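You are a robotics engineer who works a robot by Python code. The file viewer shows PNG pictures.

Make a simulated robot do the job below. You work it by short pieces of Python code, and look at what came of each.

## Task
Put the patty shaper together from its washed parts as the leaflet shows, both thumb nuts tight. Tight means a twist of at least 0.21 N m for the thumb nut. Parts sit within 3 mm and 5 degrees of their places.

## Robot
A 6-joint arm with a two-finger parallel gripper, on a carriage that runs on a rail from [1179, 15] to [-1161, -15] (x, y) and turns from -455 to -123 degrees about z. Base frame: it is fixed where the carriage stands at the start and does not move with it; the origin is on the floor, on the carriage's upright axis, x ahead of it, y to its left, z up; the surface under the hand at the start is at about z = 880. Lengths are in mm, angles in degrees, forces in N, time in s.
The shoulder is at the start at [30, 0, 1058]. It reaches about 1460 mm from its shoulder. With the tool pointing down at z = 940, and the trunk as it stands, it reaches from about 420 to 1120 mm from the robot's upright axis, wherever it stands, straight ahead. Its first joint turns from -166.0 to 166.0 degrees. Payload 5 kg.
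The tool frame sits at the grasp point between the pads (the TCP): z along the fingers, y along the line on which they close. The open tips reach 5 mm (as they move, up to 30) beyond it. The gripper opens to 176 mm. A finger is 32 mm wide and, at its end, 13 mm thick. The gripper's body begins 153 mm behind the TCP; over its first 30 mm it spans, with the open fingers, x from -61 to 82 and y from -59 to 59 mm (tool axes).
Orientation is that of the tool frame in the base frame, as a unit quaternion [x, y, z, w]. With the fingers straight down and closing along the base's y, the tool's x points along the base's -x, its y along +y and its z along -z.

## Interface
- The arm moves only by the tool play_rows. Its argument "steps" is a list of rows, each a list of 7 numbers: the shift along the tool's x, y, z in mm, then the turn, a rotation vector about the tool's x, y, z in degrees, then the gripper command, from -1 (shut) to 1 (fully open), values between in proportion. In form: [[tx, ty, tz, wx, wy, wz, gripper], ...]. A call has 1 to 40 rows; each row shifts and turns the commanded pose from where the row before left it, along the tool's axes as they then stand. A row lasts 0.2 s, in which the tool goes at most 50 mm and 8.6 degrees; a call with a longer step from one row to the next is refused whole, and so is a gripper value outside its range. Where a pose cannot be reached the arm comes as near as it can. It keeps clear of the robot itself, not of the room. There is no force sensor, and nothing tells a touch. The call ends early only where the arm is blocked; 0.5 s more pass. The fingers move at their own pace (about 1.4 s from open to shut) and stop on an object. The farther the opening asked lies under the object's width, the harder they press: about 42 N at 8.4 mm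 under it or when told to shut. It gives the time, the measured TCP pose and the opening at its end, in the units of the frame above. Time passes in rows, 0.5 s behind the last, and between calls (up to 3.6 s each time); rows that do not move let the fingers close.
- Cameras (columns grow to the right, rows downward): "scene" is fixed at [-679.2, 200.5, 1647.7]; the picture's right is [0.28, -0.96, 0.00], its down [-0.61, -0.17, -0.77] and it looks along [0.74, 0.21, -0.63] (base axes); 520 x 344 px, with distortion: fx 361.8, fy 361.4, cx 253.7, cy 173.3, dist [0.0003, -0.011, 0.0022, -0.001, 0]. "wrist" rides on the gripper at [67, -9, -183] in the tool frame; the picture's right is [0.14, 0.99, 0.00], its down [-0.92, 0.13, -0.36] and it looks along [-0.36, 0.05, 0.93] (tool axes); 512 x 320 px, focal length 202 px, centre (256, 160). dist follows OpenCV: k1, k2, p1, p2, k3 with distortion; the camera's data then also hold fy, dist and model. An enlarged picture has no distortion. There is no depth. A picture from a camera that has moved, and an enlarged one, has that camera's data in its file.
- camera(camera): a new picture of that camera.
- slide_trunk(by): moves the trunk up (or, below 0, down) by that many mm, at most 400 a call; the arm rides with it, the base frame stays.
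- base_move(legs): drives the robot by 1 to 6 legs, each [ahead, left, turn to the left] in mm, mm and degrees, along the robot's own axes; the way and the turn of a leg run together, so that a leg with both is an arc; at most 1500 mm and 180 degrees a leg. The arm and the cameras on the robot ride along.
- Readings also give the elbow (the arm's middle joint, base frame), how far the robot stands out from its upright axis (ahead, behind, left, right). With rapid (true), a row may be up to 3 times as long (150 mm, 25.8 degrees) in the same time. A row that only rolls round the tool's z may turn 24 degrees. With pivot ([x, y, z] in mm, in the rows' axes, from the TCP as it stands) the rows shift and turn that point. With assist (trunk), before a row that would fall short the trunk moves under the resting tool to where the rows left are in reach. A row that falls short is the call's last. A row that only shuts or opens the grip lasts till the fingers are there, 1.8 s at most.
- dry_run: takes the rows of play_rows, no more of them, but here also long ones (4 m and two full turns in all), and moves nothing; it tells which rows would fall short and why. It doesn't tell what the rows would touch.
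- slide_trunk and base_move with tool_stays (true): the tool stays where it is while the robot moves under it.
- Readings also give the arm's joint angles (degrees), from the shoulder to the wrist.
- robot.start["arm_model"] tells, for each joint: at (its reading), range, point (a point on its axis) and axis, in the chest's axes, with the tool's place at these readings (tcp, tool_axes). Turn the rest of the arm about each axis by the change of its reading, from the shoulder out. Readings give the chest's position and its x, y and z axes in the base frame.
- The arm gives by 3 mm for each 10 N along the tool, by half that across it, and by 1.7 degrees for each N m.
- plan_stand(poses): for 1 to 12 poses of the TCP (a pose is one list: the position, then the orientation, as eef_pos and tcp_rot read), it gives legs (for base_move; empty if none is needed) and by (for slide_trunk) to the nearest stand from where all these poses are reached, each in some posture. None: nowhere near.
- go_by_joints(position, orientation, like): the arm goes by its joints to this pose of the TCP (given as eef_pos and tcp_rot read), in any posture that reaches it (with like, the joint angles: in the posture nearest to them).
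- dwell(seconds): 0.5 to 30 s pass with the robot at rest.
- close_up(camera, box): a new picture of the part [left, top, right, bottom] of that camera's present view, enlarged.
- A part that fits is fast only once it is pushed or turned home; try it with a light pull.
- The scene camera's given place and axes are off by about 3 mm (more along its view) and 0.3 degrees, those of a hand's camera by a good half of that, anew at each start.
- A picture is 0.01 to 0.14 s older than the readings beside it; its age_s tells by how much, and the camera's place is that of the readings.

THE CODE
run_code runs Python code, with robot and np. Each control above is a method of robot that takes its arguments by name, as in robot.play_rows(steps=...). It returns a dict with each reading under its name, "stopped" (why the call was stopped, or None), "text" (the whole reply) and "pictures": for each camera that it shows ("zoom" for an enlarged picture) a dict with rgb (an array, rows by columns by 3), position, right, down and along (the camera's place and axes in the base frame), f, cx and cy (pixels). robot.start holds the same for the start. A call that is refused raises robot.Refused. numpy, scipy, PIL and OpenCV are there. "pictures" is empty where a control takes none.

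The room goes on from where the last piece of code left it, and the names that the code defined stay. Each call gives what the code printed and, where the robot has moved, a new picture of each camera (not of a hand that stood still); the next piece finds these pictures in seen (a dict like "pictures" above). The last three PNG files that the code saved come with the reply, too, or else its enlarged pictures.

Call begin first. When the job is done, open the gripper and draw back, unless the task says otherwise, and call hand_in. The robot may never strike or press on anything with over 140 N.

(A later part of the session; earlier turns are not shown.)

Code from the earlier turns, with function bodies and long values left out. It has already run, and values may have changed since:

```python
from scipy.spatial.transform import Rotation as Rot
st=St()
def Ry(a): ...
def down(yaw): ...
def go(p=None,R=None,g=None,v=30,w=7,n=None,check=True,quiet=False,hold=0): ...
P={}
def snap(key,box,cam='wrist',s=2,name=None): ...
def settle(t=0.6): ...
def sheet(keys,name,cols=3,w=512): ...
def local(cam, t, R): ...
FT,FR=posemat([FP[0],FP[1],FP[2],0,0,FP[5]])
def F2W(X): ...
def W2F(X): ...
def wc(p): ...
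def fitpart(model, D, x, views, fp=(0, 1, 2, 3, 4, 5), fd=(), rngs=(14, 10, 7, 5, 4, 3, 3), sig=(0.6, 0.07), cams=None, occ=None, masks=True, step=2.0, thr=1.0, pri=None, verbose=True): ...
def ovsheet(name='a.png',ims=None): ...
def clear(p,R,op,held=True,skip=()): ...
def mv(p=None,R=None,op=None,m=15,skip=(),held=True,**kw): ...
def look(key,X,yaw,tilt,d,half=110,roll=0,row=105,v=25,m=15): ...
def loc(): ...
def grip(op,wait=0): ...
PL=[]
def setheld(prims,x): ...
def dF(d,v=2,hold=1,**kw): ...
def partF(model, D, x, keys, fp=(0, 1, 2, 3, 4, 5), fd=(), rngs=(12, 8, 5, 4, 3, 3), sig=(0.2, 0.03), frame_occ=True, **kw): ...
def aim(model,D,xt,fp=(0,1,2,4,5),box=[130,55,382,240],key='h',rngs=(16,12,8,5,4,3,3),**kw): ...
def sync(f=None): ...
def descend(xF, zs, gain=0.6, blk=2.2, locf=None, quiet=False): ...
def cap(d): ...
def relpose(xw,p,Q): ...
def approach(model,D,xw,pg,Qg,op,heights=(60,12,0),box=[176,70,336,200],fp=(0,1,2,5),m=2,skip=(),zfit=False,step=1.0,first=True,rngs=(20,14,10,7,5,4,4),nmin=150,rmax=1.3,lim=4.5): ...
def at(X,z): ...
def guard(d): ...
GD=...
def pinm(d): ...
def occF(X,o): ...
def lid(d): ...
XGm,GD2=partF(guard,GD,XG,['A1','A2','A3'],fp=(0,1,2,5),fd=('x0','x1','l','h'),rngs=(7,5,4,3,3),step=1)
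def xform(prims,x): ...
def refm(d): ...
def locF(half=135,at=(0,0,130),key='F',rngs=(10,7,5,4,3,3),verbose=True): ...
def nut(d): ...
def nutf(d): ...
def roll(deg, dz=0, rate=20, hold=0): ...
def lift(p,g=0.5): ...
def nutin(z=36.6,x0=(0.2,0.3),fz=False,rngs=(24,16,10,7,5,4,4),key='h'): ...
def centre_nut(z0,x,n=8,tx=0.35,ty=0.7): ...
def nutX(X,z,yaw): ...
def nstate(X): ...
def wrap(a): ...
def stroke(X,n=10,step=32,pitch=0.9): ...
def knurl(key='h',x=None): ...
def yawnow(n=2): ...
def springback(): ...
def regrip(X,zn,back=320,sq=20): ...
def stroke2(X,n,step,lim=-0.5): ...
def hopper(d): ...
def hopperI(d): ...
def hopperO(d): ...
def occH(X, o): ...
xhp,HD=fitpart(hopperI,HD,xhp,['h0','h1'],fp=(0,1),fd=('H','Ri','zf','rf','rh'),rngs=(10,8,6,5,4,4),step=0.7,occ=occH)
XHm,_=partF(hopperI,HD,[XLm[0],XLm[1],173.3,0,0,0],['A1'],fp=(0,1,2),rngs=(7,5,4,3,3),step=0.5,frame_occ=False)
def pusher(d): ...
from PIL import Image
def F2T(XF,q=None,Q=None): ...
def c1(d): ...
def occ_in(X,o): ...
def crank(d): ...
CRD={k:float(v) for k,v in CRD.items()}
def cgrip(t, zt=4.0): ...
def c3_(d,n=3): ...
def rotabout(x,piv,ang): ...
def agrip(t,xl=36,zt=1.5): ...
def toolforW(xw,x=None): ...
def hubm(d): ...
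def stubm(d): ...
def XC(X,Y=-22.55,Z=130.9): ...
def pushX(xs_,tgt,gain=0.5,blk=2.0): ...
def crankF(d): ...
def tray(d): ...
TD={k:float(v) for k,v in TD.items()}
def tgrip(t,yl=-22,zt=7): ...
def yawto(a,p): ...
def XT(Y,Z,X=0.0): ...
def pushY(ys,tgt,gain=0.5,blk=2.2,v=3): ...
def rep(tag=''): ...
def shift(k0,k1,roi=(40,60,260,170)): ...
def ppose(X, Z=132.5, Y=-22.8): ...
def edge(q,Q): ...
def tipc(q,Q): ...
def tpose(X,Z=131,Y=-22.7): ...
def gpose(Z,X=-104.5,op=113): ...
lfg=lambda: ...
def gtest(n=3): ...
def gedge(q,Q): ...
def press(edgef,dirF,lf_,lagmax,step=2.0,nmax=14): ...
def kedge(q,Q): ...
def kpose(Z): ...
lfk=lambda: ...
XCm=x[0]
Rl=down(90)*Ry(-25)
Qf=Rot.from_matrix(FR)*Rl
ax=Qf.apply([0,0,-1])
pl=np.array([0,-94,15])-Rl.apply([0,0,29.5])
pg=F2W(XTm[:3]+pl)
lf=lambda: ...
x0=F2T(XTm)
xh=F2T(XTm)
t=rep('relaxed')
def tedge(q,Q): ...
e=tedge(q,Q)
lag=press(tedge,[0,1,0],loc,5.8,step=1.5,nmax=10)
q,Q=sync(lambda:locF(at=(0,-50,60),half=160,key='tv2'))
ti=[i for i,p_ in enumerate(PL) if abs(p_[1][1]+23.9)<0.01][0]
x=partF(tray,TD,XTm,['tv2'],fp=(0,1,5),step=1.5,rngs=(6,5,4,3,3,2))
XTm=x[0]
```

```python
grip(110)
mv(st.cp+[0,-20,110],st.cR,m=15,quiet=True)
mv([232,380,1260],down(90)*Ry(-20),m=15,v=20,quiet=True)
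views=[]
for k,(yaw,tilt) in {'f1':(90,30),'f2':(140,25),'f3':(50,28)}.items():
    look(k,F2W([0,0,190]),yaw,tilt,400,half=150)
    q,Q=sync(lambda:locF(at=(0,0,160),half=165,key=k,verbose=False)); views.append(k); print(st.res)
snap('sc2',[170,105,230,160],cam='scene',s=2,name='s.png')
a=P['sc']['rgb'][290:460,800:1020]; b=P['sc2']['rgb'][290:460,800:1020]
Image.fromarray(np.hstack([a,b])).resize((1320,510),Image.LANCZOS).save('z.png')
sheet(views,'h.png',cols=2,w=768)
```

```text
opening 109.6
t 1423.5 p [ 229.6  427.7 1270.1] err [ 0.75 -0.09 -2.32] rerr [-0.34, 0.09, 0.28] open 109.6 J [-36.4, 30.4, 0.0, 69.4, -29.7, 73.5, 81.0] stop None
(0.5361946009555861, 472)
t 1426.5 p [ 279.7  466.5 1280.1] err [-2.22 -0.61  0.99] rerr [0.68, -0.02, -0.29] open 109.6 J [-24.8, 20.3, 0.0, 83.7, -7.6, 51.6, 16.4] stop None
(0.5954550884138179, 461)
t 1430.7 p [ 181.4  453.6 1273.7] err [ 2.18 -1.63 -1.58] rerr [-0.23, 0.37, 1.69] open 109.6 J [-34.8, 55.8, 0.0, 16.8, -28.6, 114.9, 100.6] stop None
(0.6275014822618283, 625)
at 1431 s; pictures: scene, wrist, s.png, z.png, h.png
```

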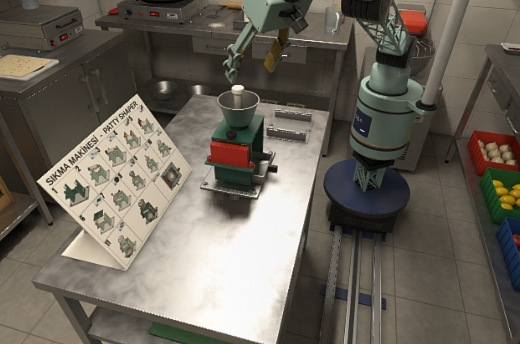

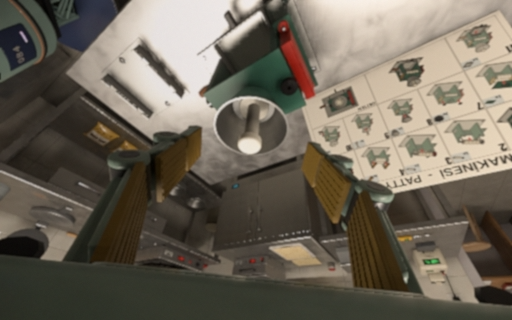

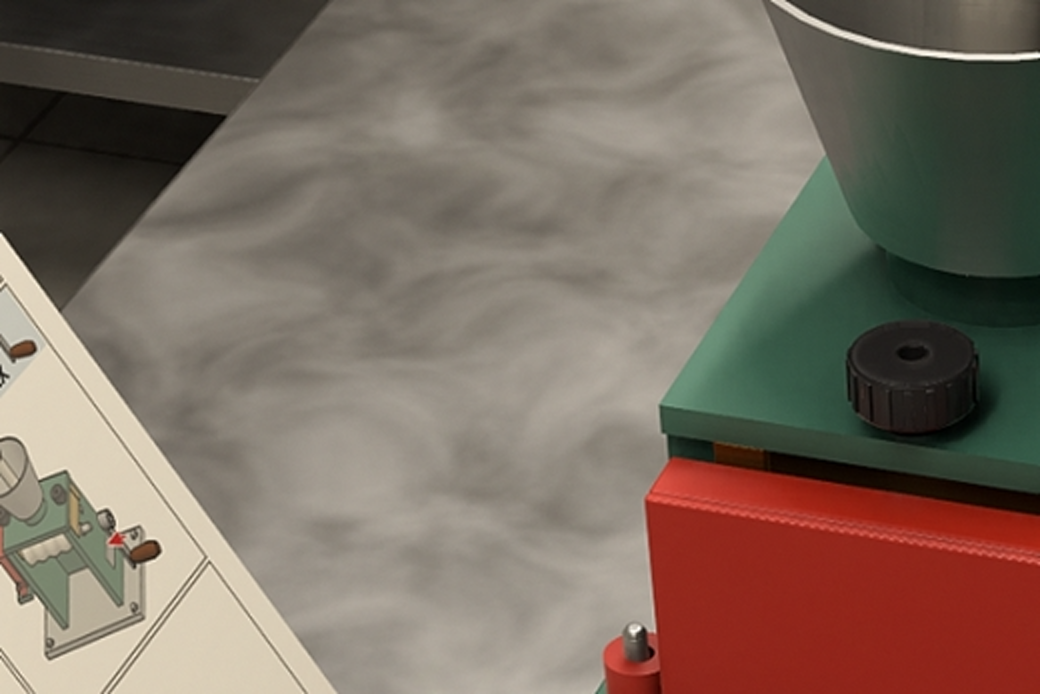

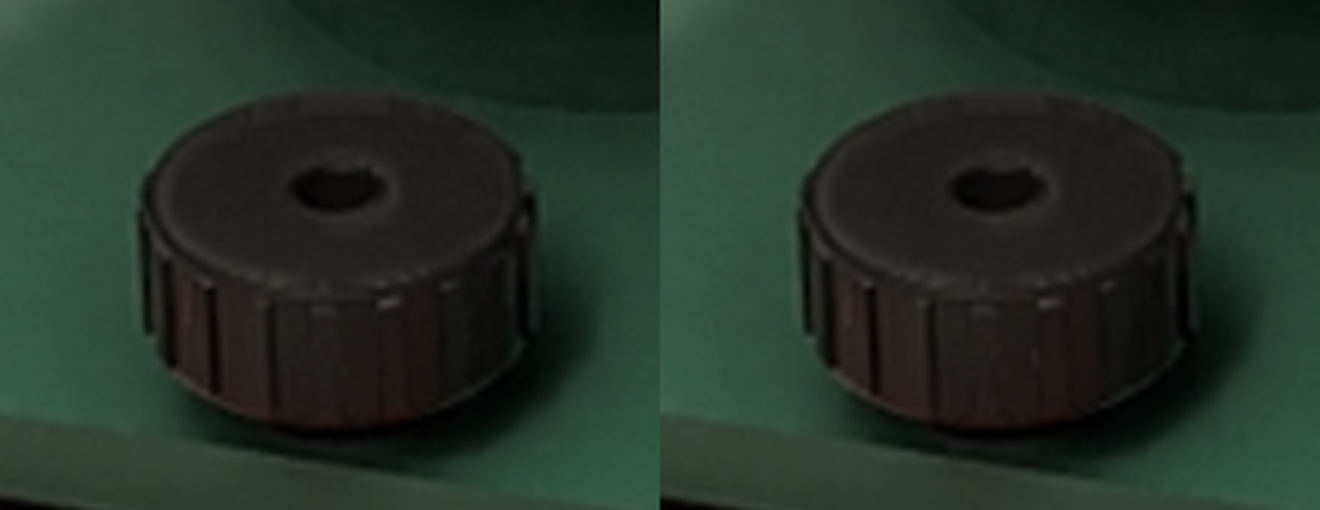

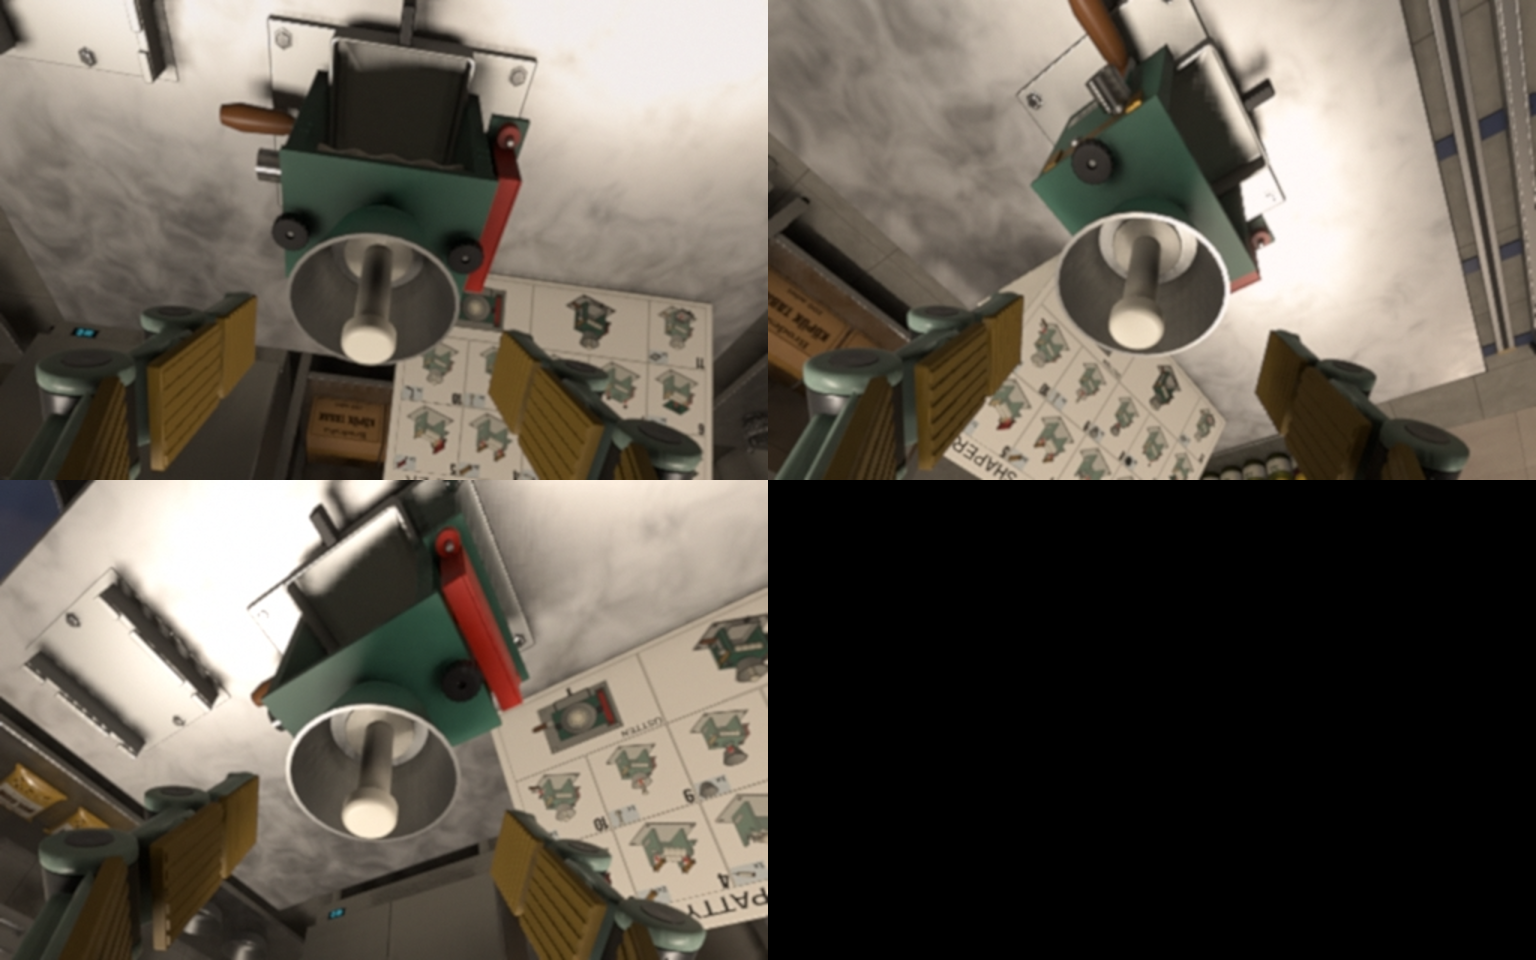

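```python
sync()
mv([330,420,1300],down(90)*Ry(-10),m=15,v=18,w=5,quiet=True)
mv([520,480,1300],down(110),op=176,m=20,v=20,w=6,hold=3)
cams=[local(wc(P[k]),FT,FR) for k in views]
noocc=lambda X,o:np.zeros(len(X),bool)
r_=fitpart(hopper,HD,XHm,views,fp=(0,1,2,3,4),cams=cams,occ=noocc,sig=(0.2,0.03),step=2,rngs=(5,4,3,3,2)); print('hopper',r_[0])
r_=fitpart(c1,{'r':17.6},np.array([-0.6,-0.6,300.5,0,0,0]),views,fp=(0,1,2),cams=cams,occ=noocc,sig=(0.2,0.03),step=1,rngs=(5,4,3,3,2)); print('knob top',r_[0])
r_=fitpart(guard,GD,XGm,['f1','f3'],fp=(0,1,2,3,4,5),cams=[cams[0],cams[2]],occ=noocc,sig=(0.2,0.03),step=1.5,rngs=(4,3,3,2)); print('guard',r_[0])
ci=[i for i,p_ in enumerate(PL) if abs(p_[1][0]-83.5)<0.01][0]; PL.pop(ci)
r_=partF(crankF,CRD,XCm,['cv6','f1','f2'],fp=(0,1,2,3,4,5),step=1.0,rngs=(6,5,4,3,3)); print('crank',r_[0]); ovsheet('h.png')
robot.dwell(seconds=5)
snap('fin',[185,75,295,205],cam='scene',s=2,name='s.png')
a=np.array(Image.open('/workdir/runs/start0/pics/000_scene.png').convert('RGB')); b=robot.camera(camera='scene')['pictures']['scene']['rgb']
Image.fromarray(np.hstack([a,b])).resize((1530,506),Image.LANCZOS).save('z.png'); print(st.open)
```

```text
t 1435.8 p [ 521.7  477.3 1301.5] err [ 1.7 -2.7  1.5] rerr [0.41, -0.01, -0.3] open 175.5 J [-11.8, 14.7, 0.0, 85.8, -0.3, 79.4, 30.2] stop None
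fit [ -1.33   0.7  173.34   0.45  -0.09   0.  ] {} res 0.65 250 sd [0.43 0.45 0.38 0.27 0.28]
hopper [ -1.33   0.7  173.34   0.45  -0.09   0.  ]
fit [ -0.51  -0.48 301.07   0.     0.     0.  ] {} res 0.39 93 sd [0.21 0.32 0.36]
knob top [ -0.51  -0.48 301.07   0.     0.     0.  ]
fit [-95.77  -0.26  98.07   0.     0.73   0.28] {} res 0.49 560 sd [0.23 0.36 0.66 0.22 0.15 0.09]
guard [-95.77  -0.26  98.07   0.     0.73   0.28]
fit [ 83.99 -23.28 131.39  -0.     0.44  -0.06] {} res 0.66 871 sd [0.2  0.17 0.24 0.08 0.15 0.14]
crank [ 83.99 -23.28 131.39  -0.     0.44  -0.06]
175.5
at 1441 s; pictures: scene, wrist, h.png, s.png, z.png
```

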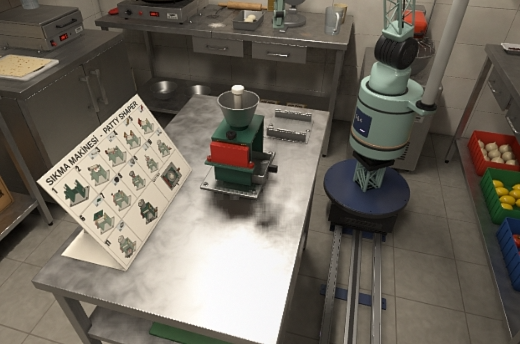

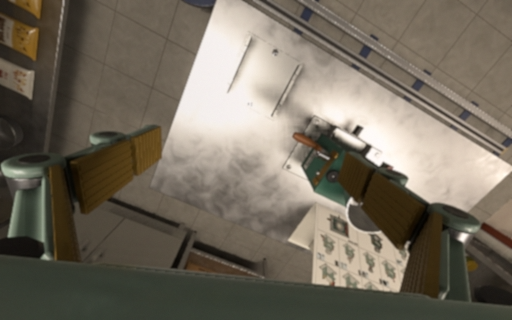

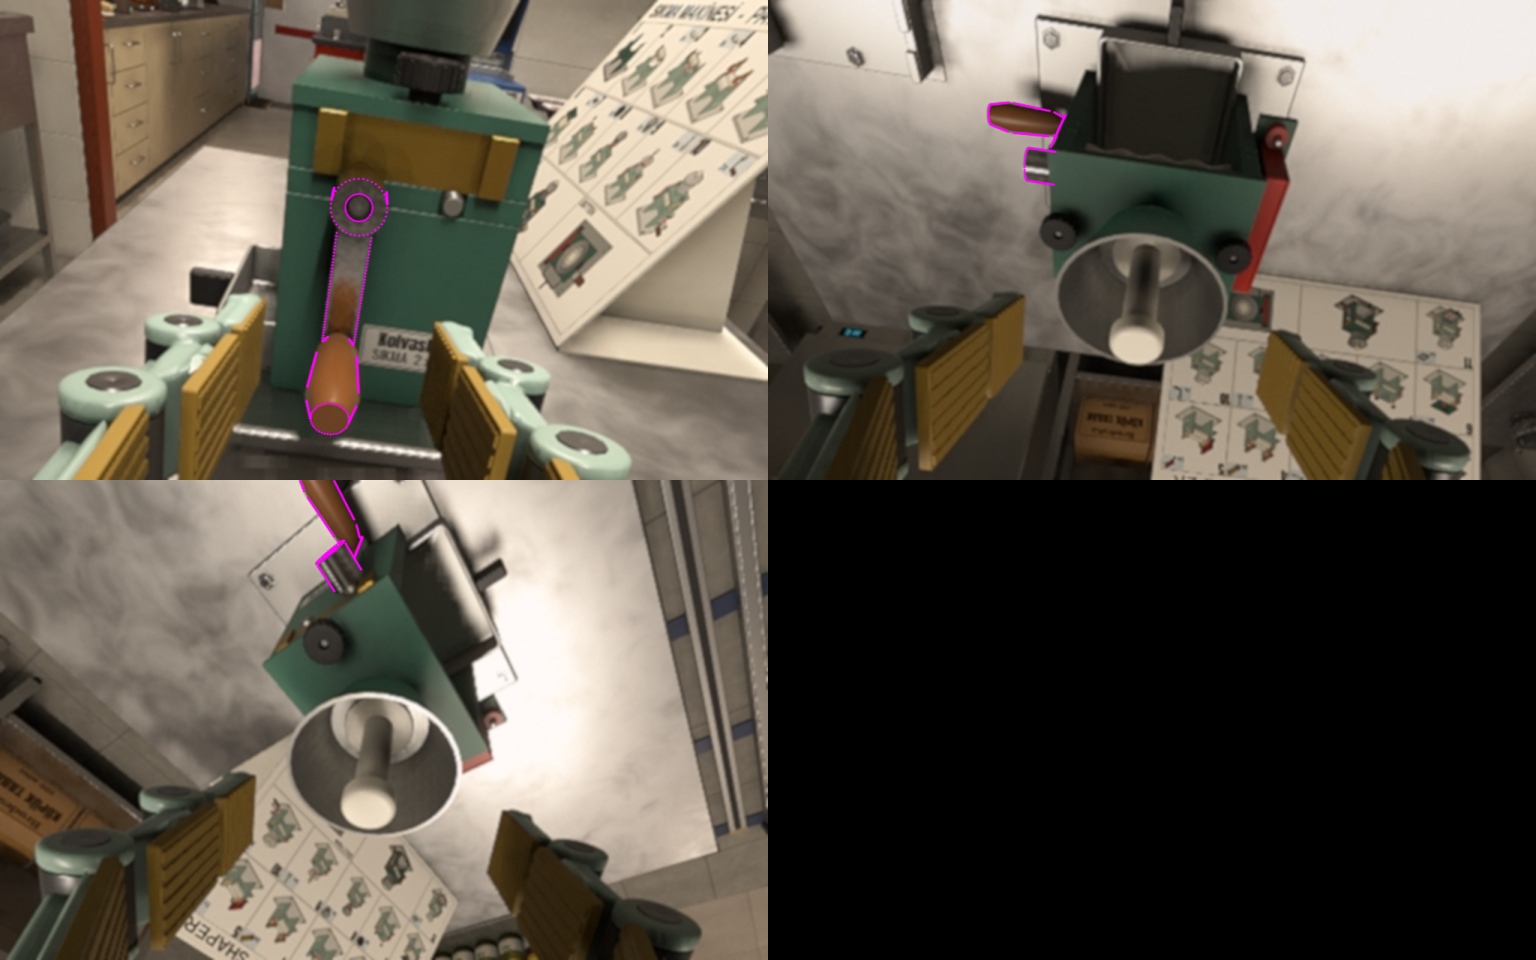

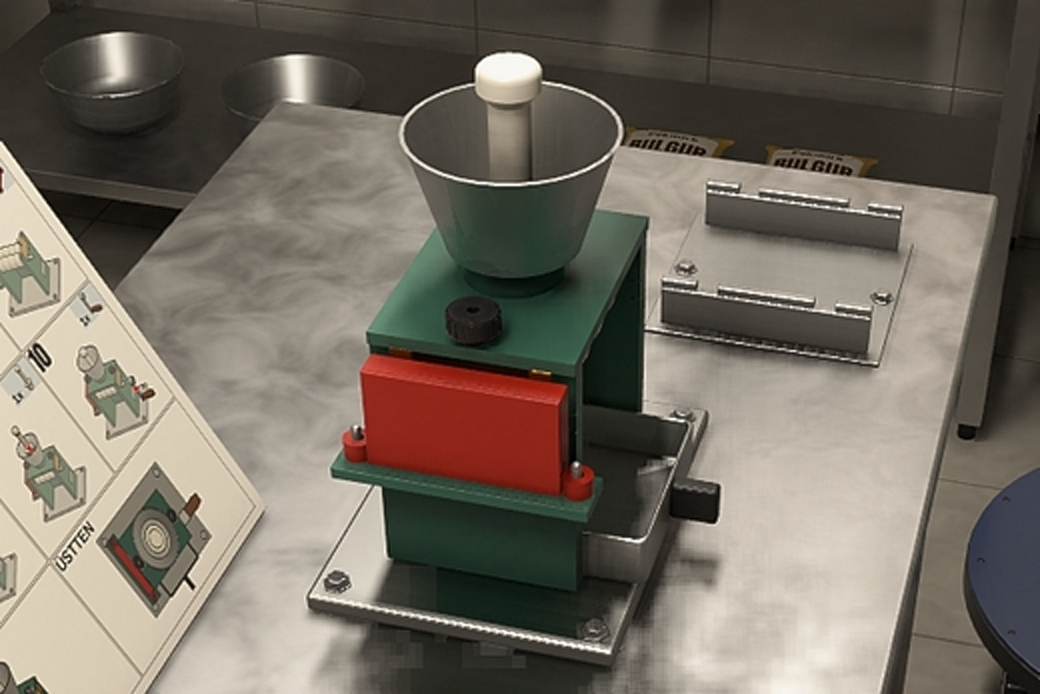

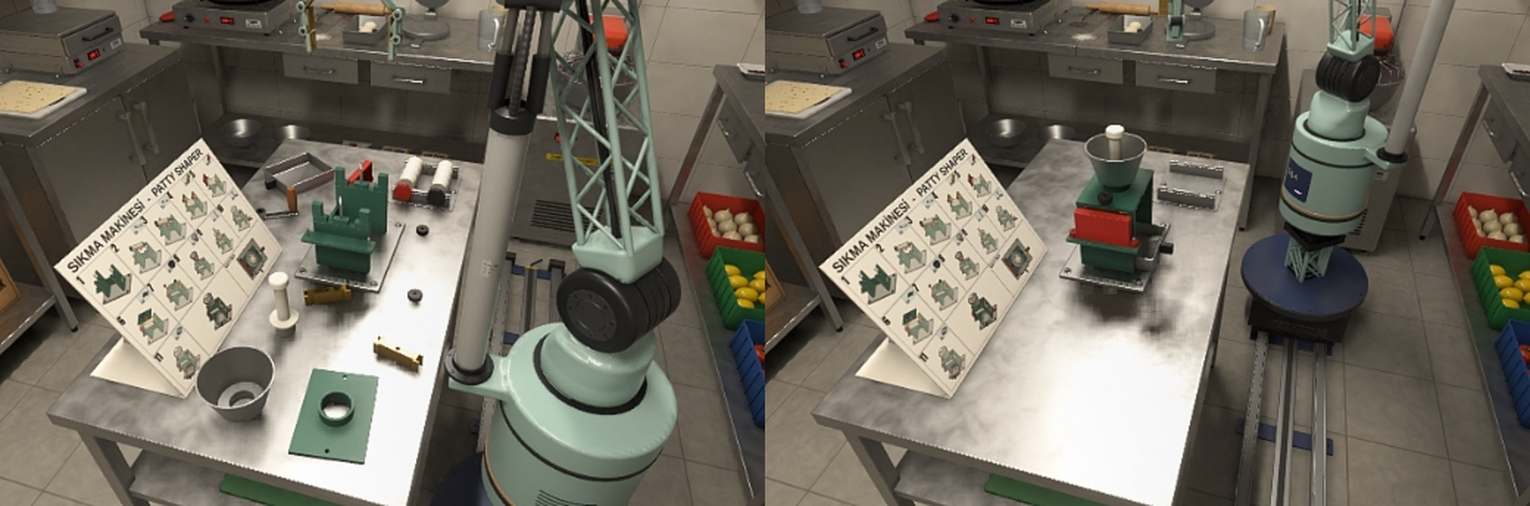

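Request:
hand_in()

```text
Handed in.
```

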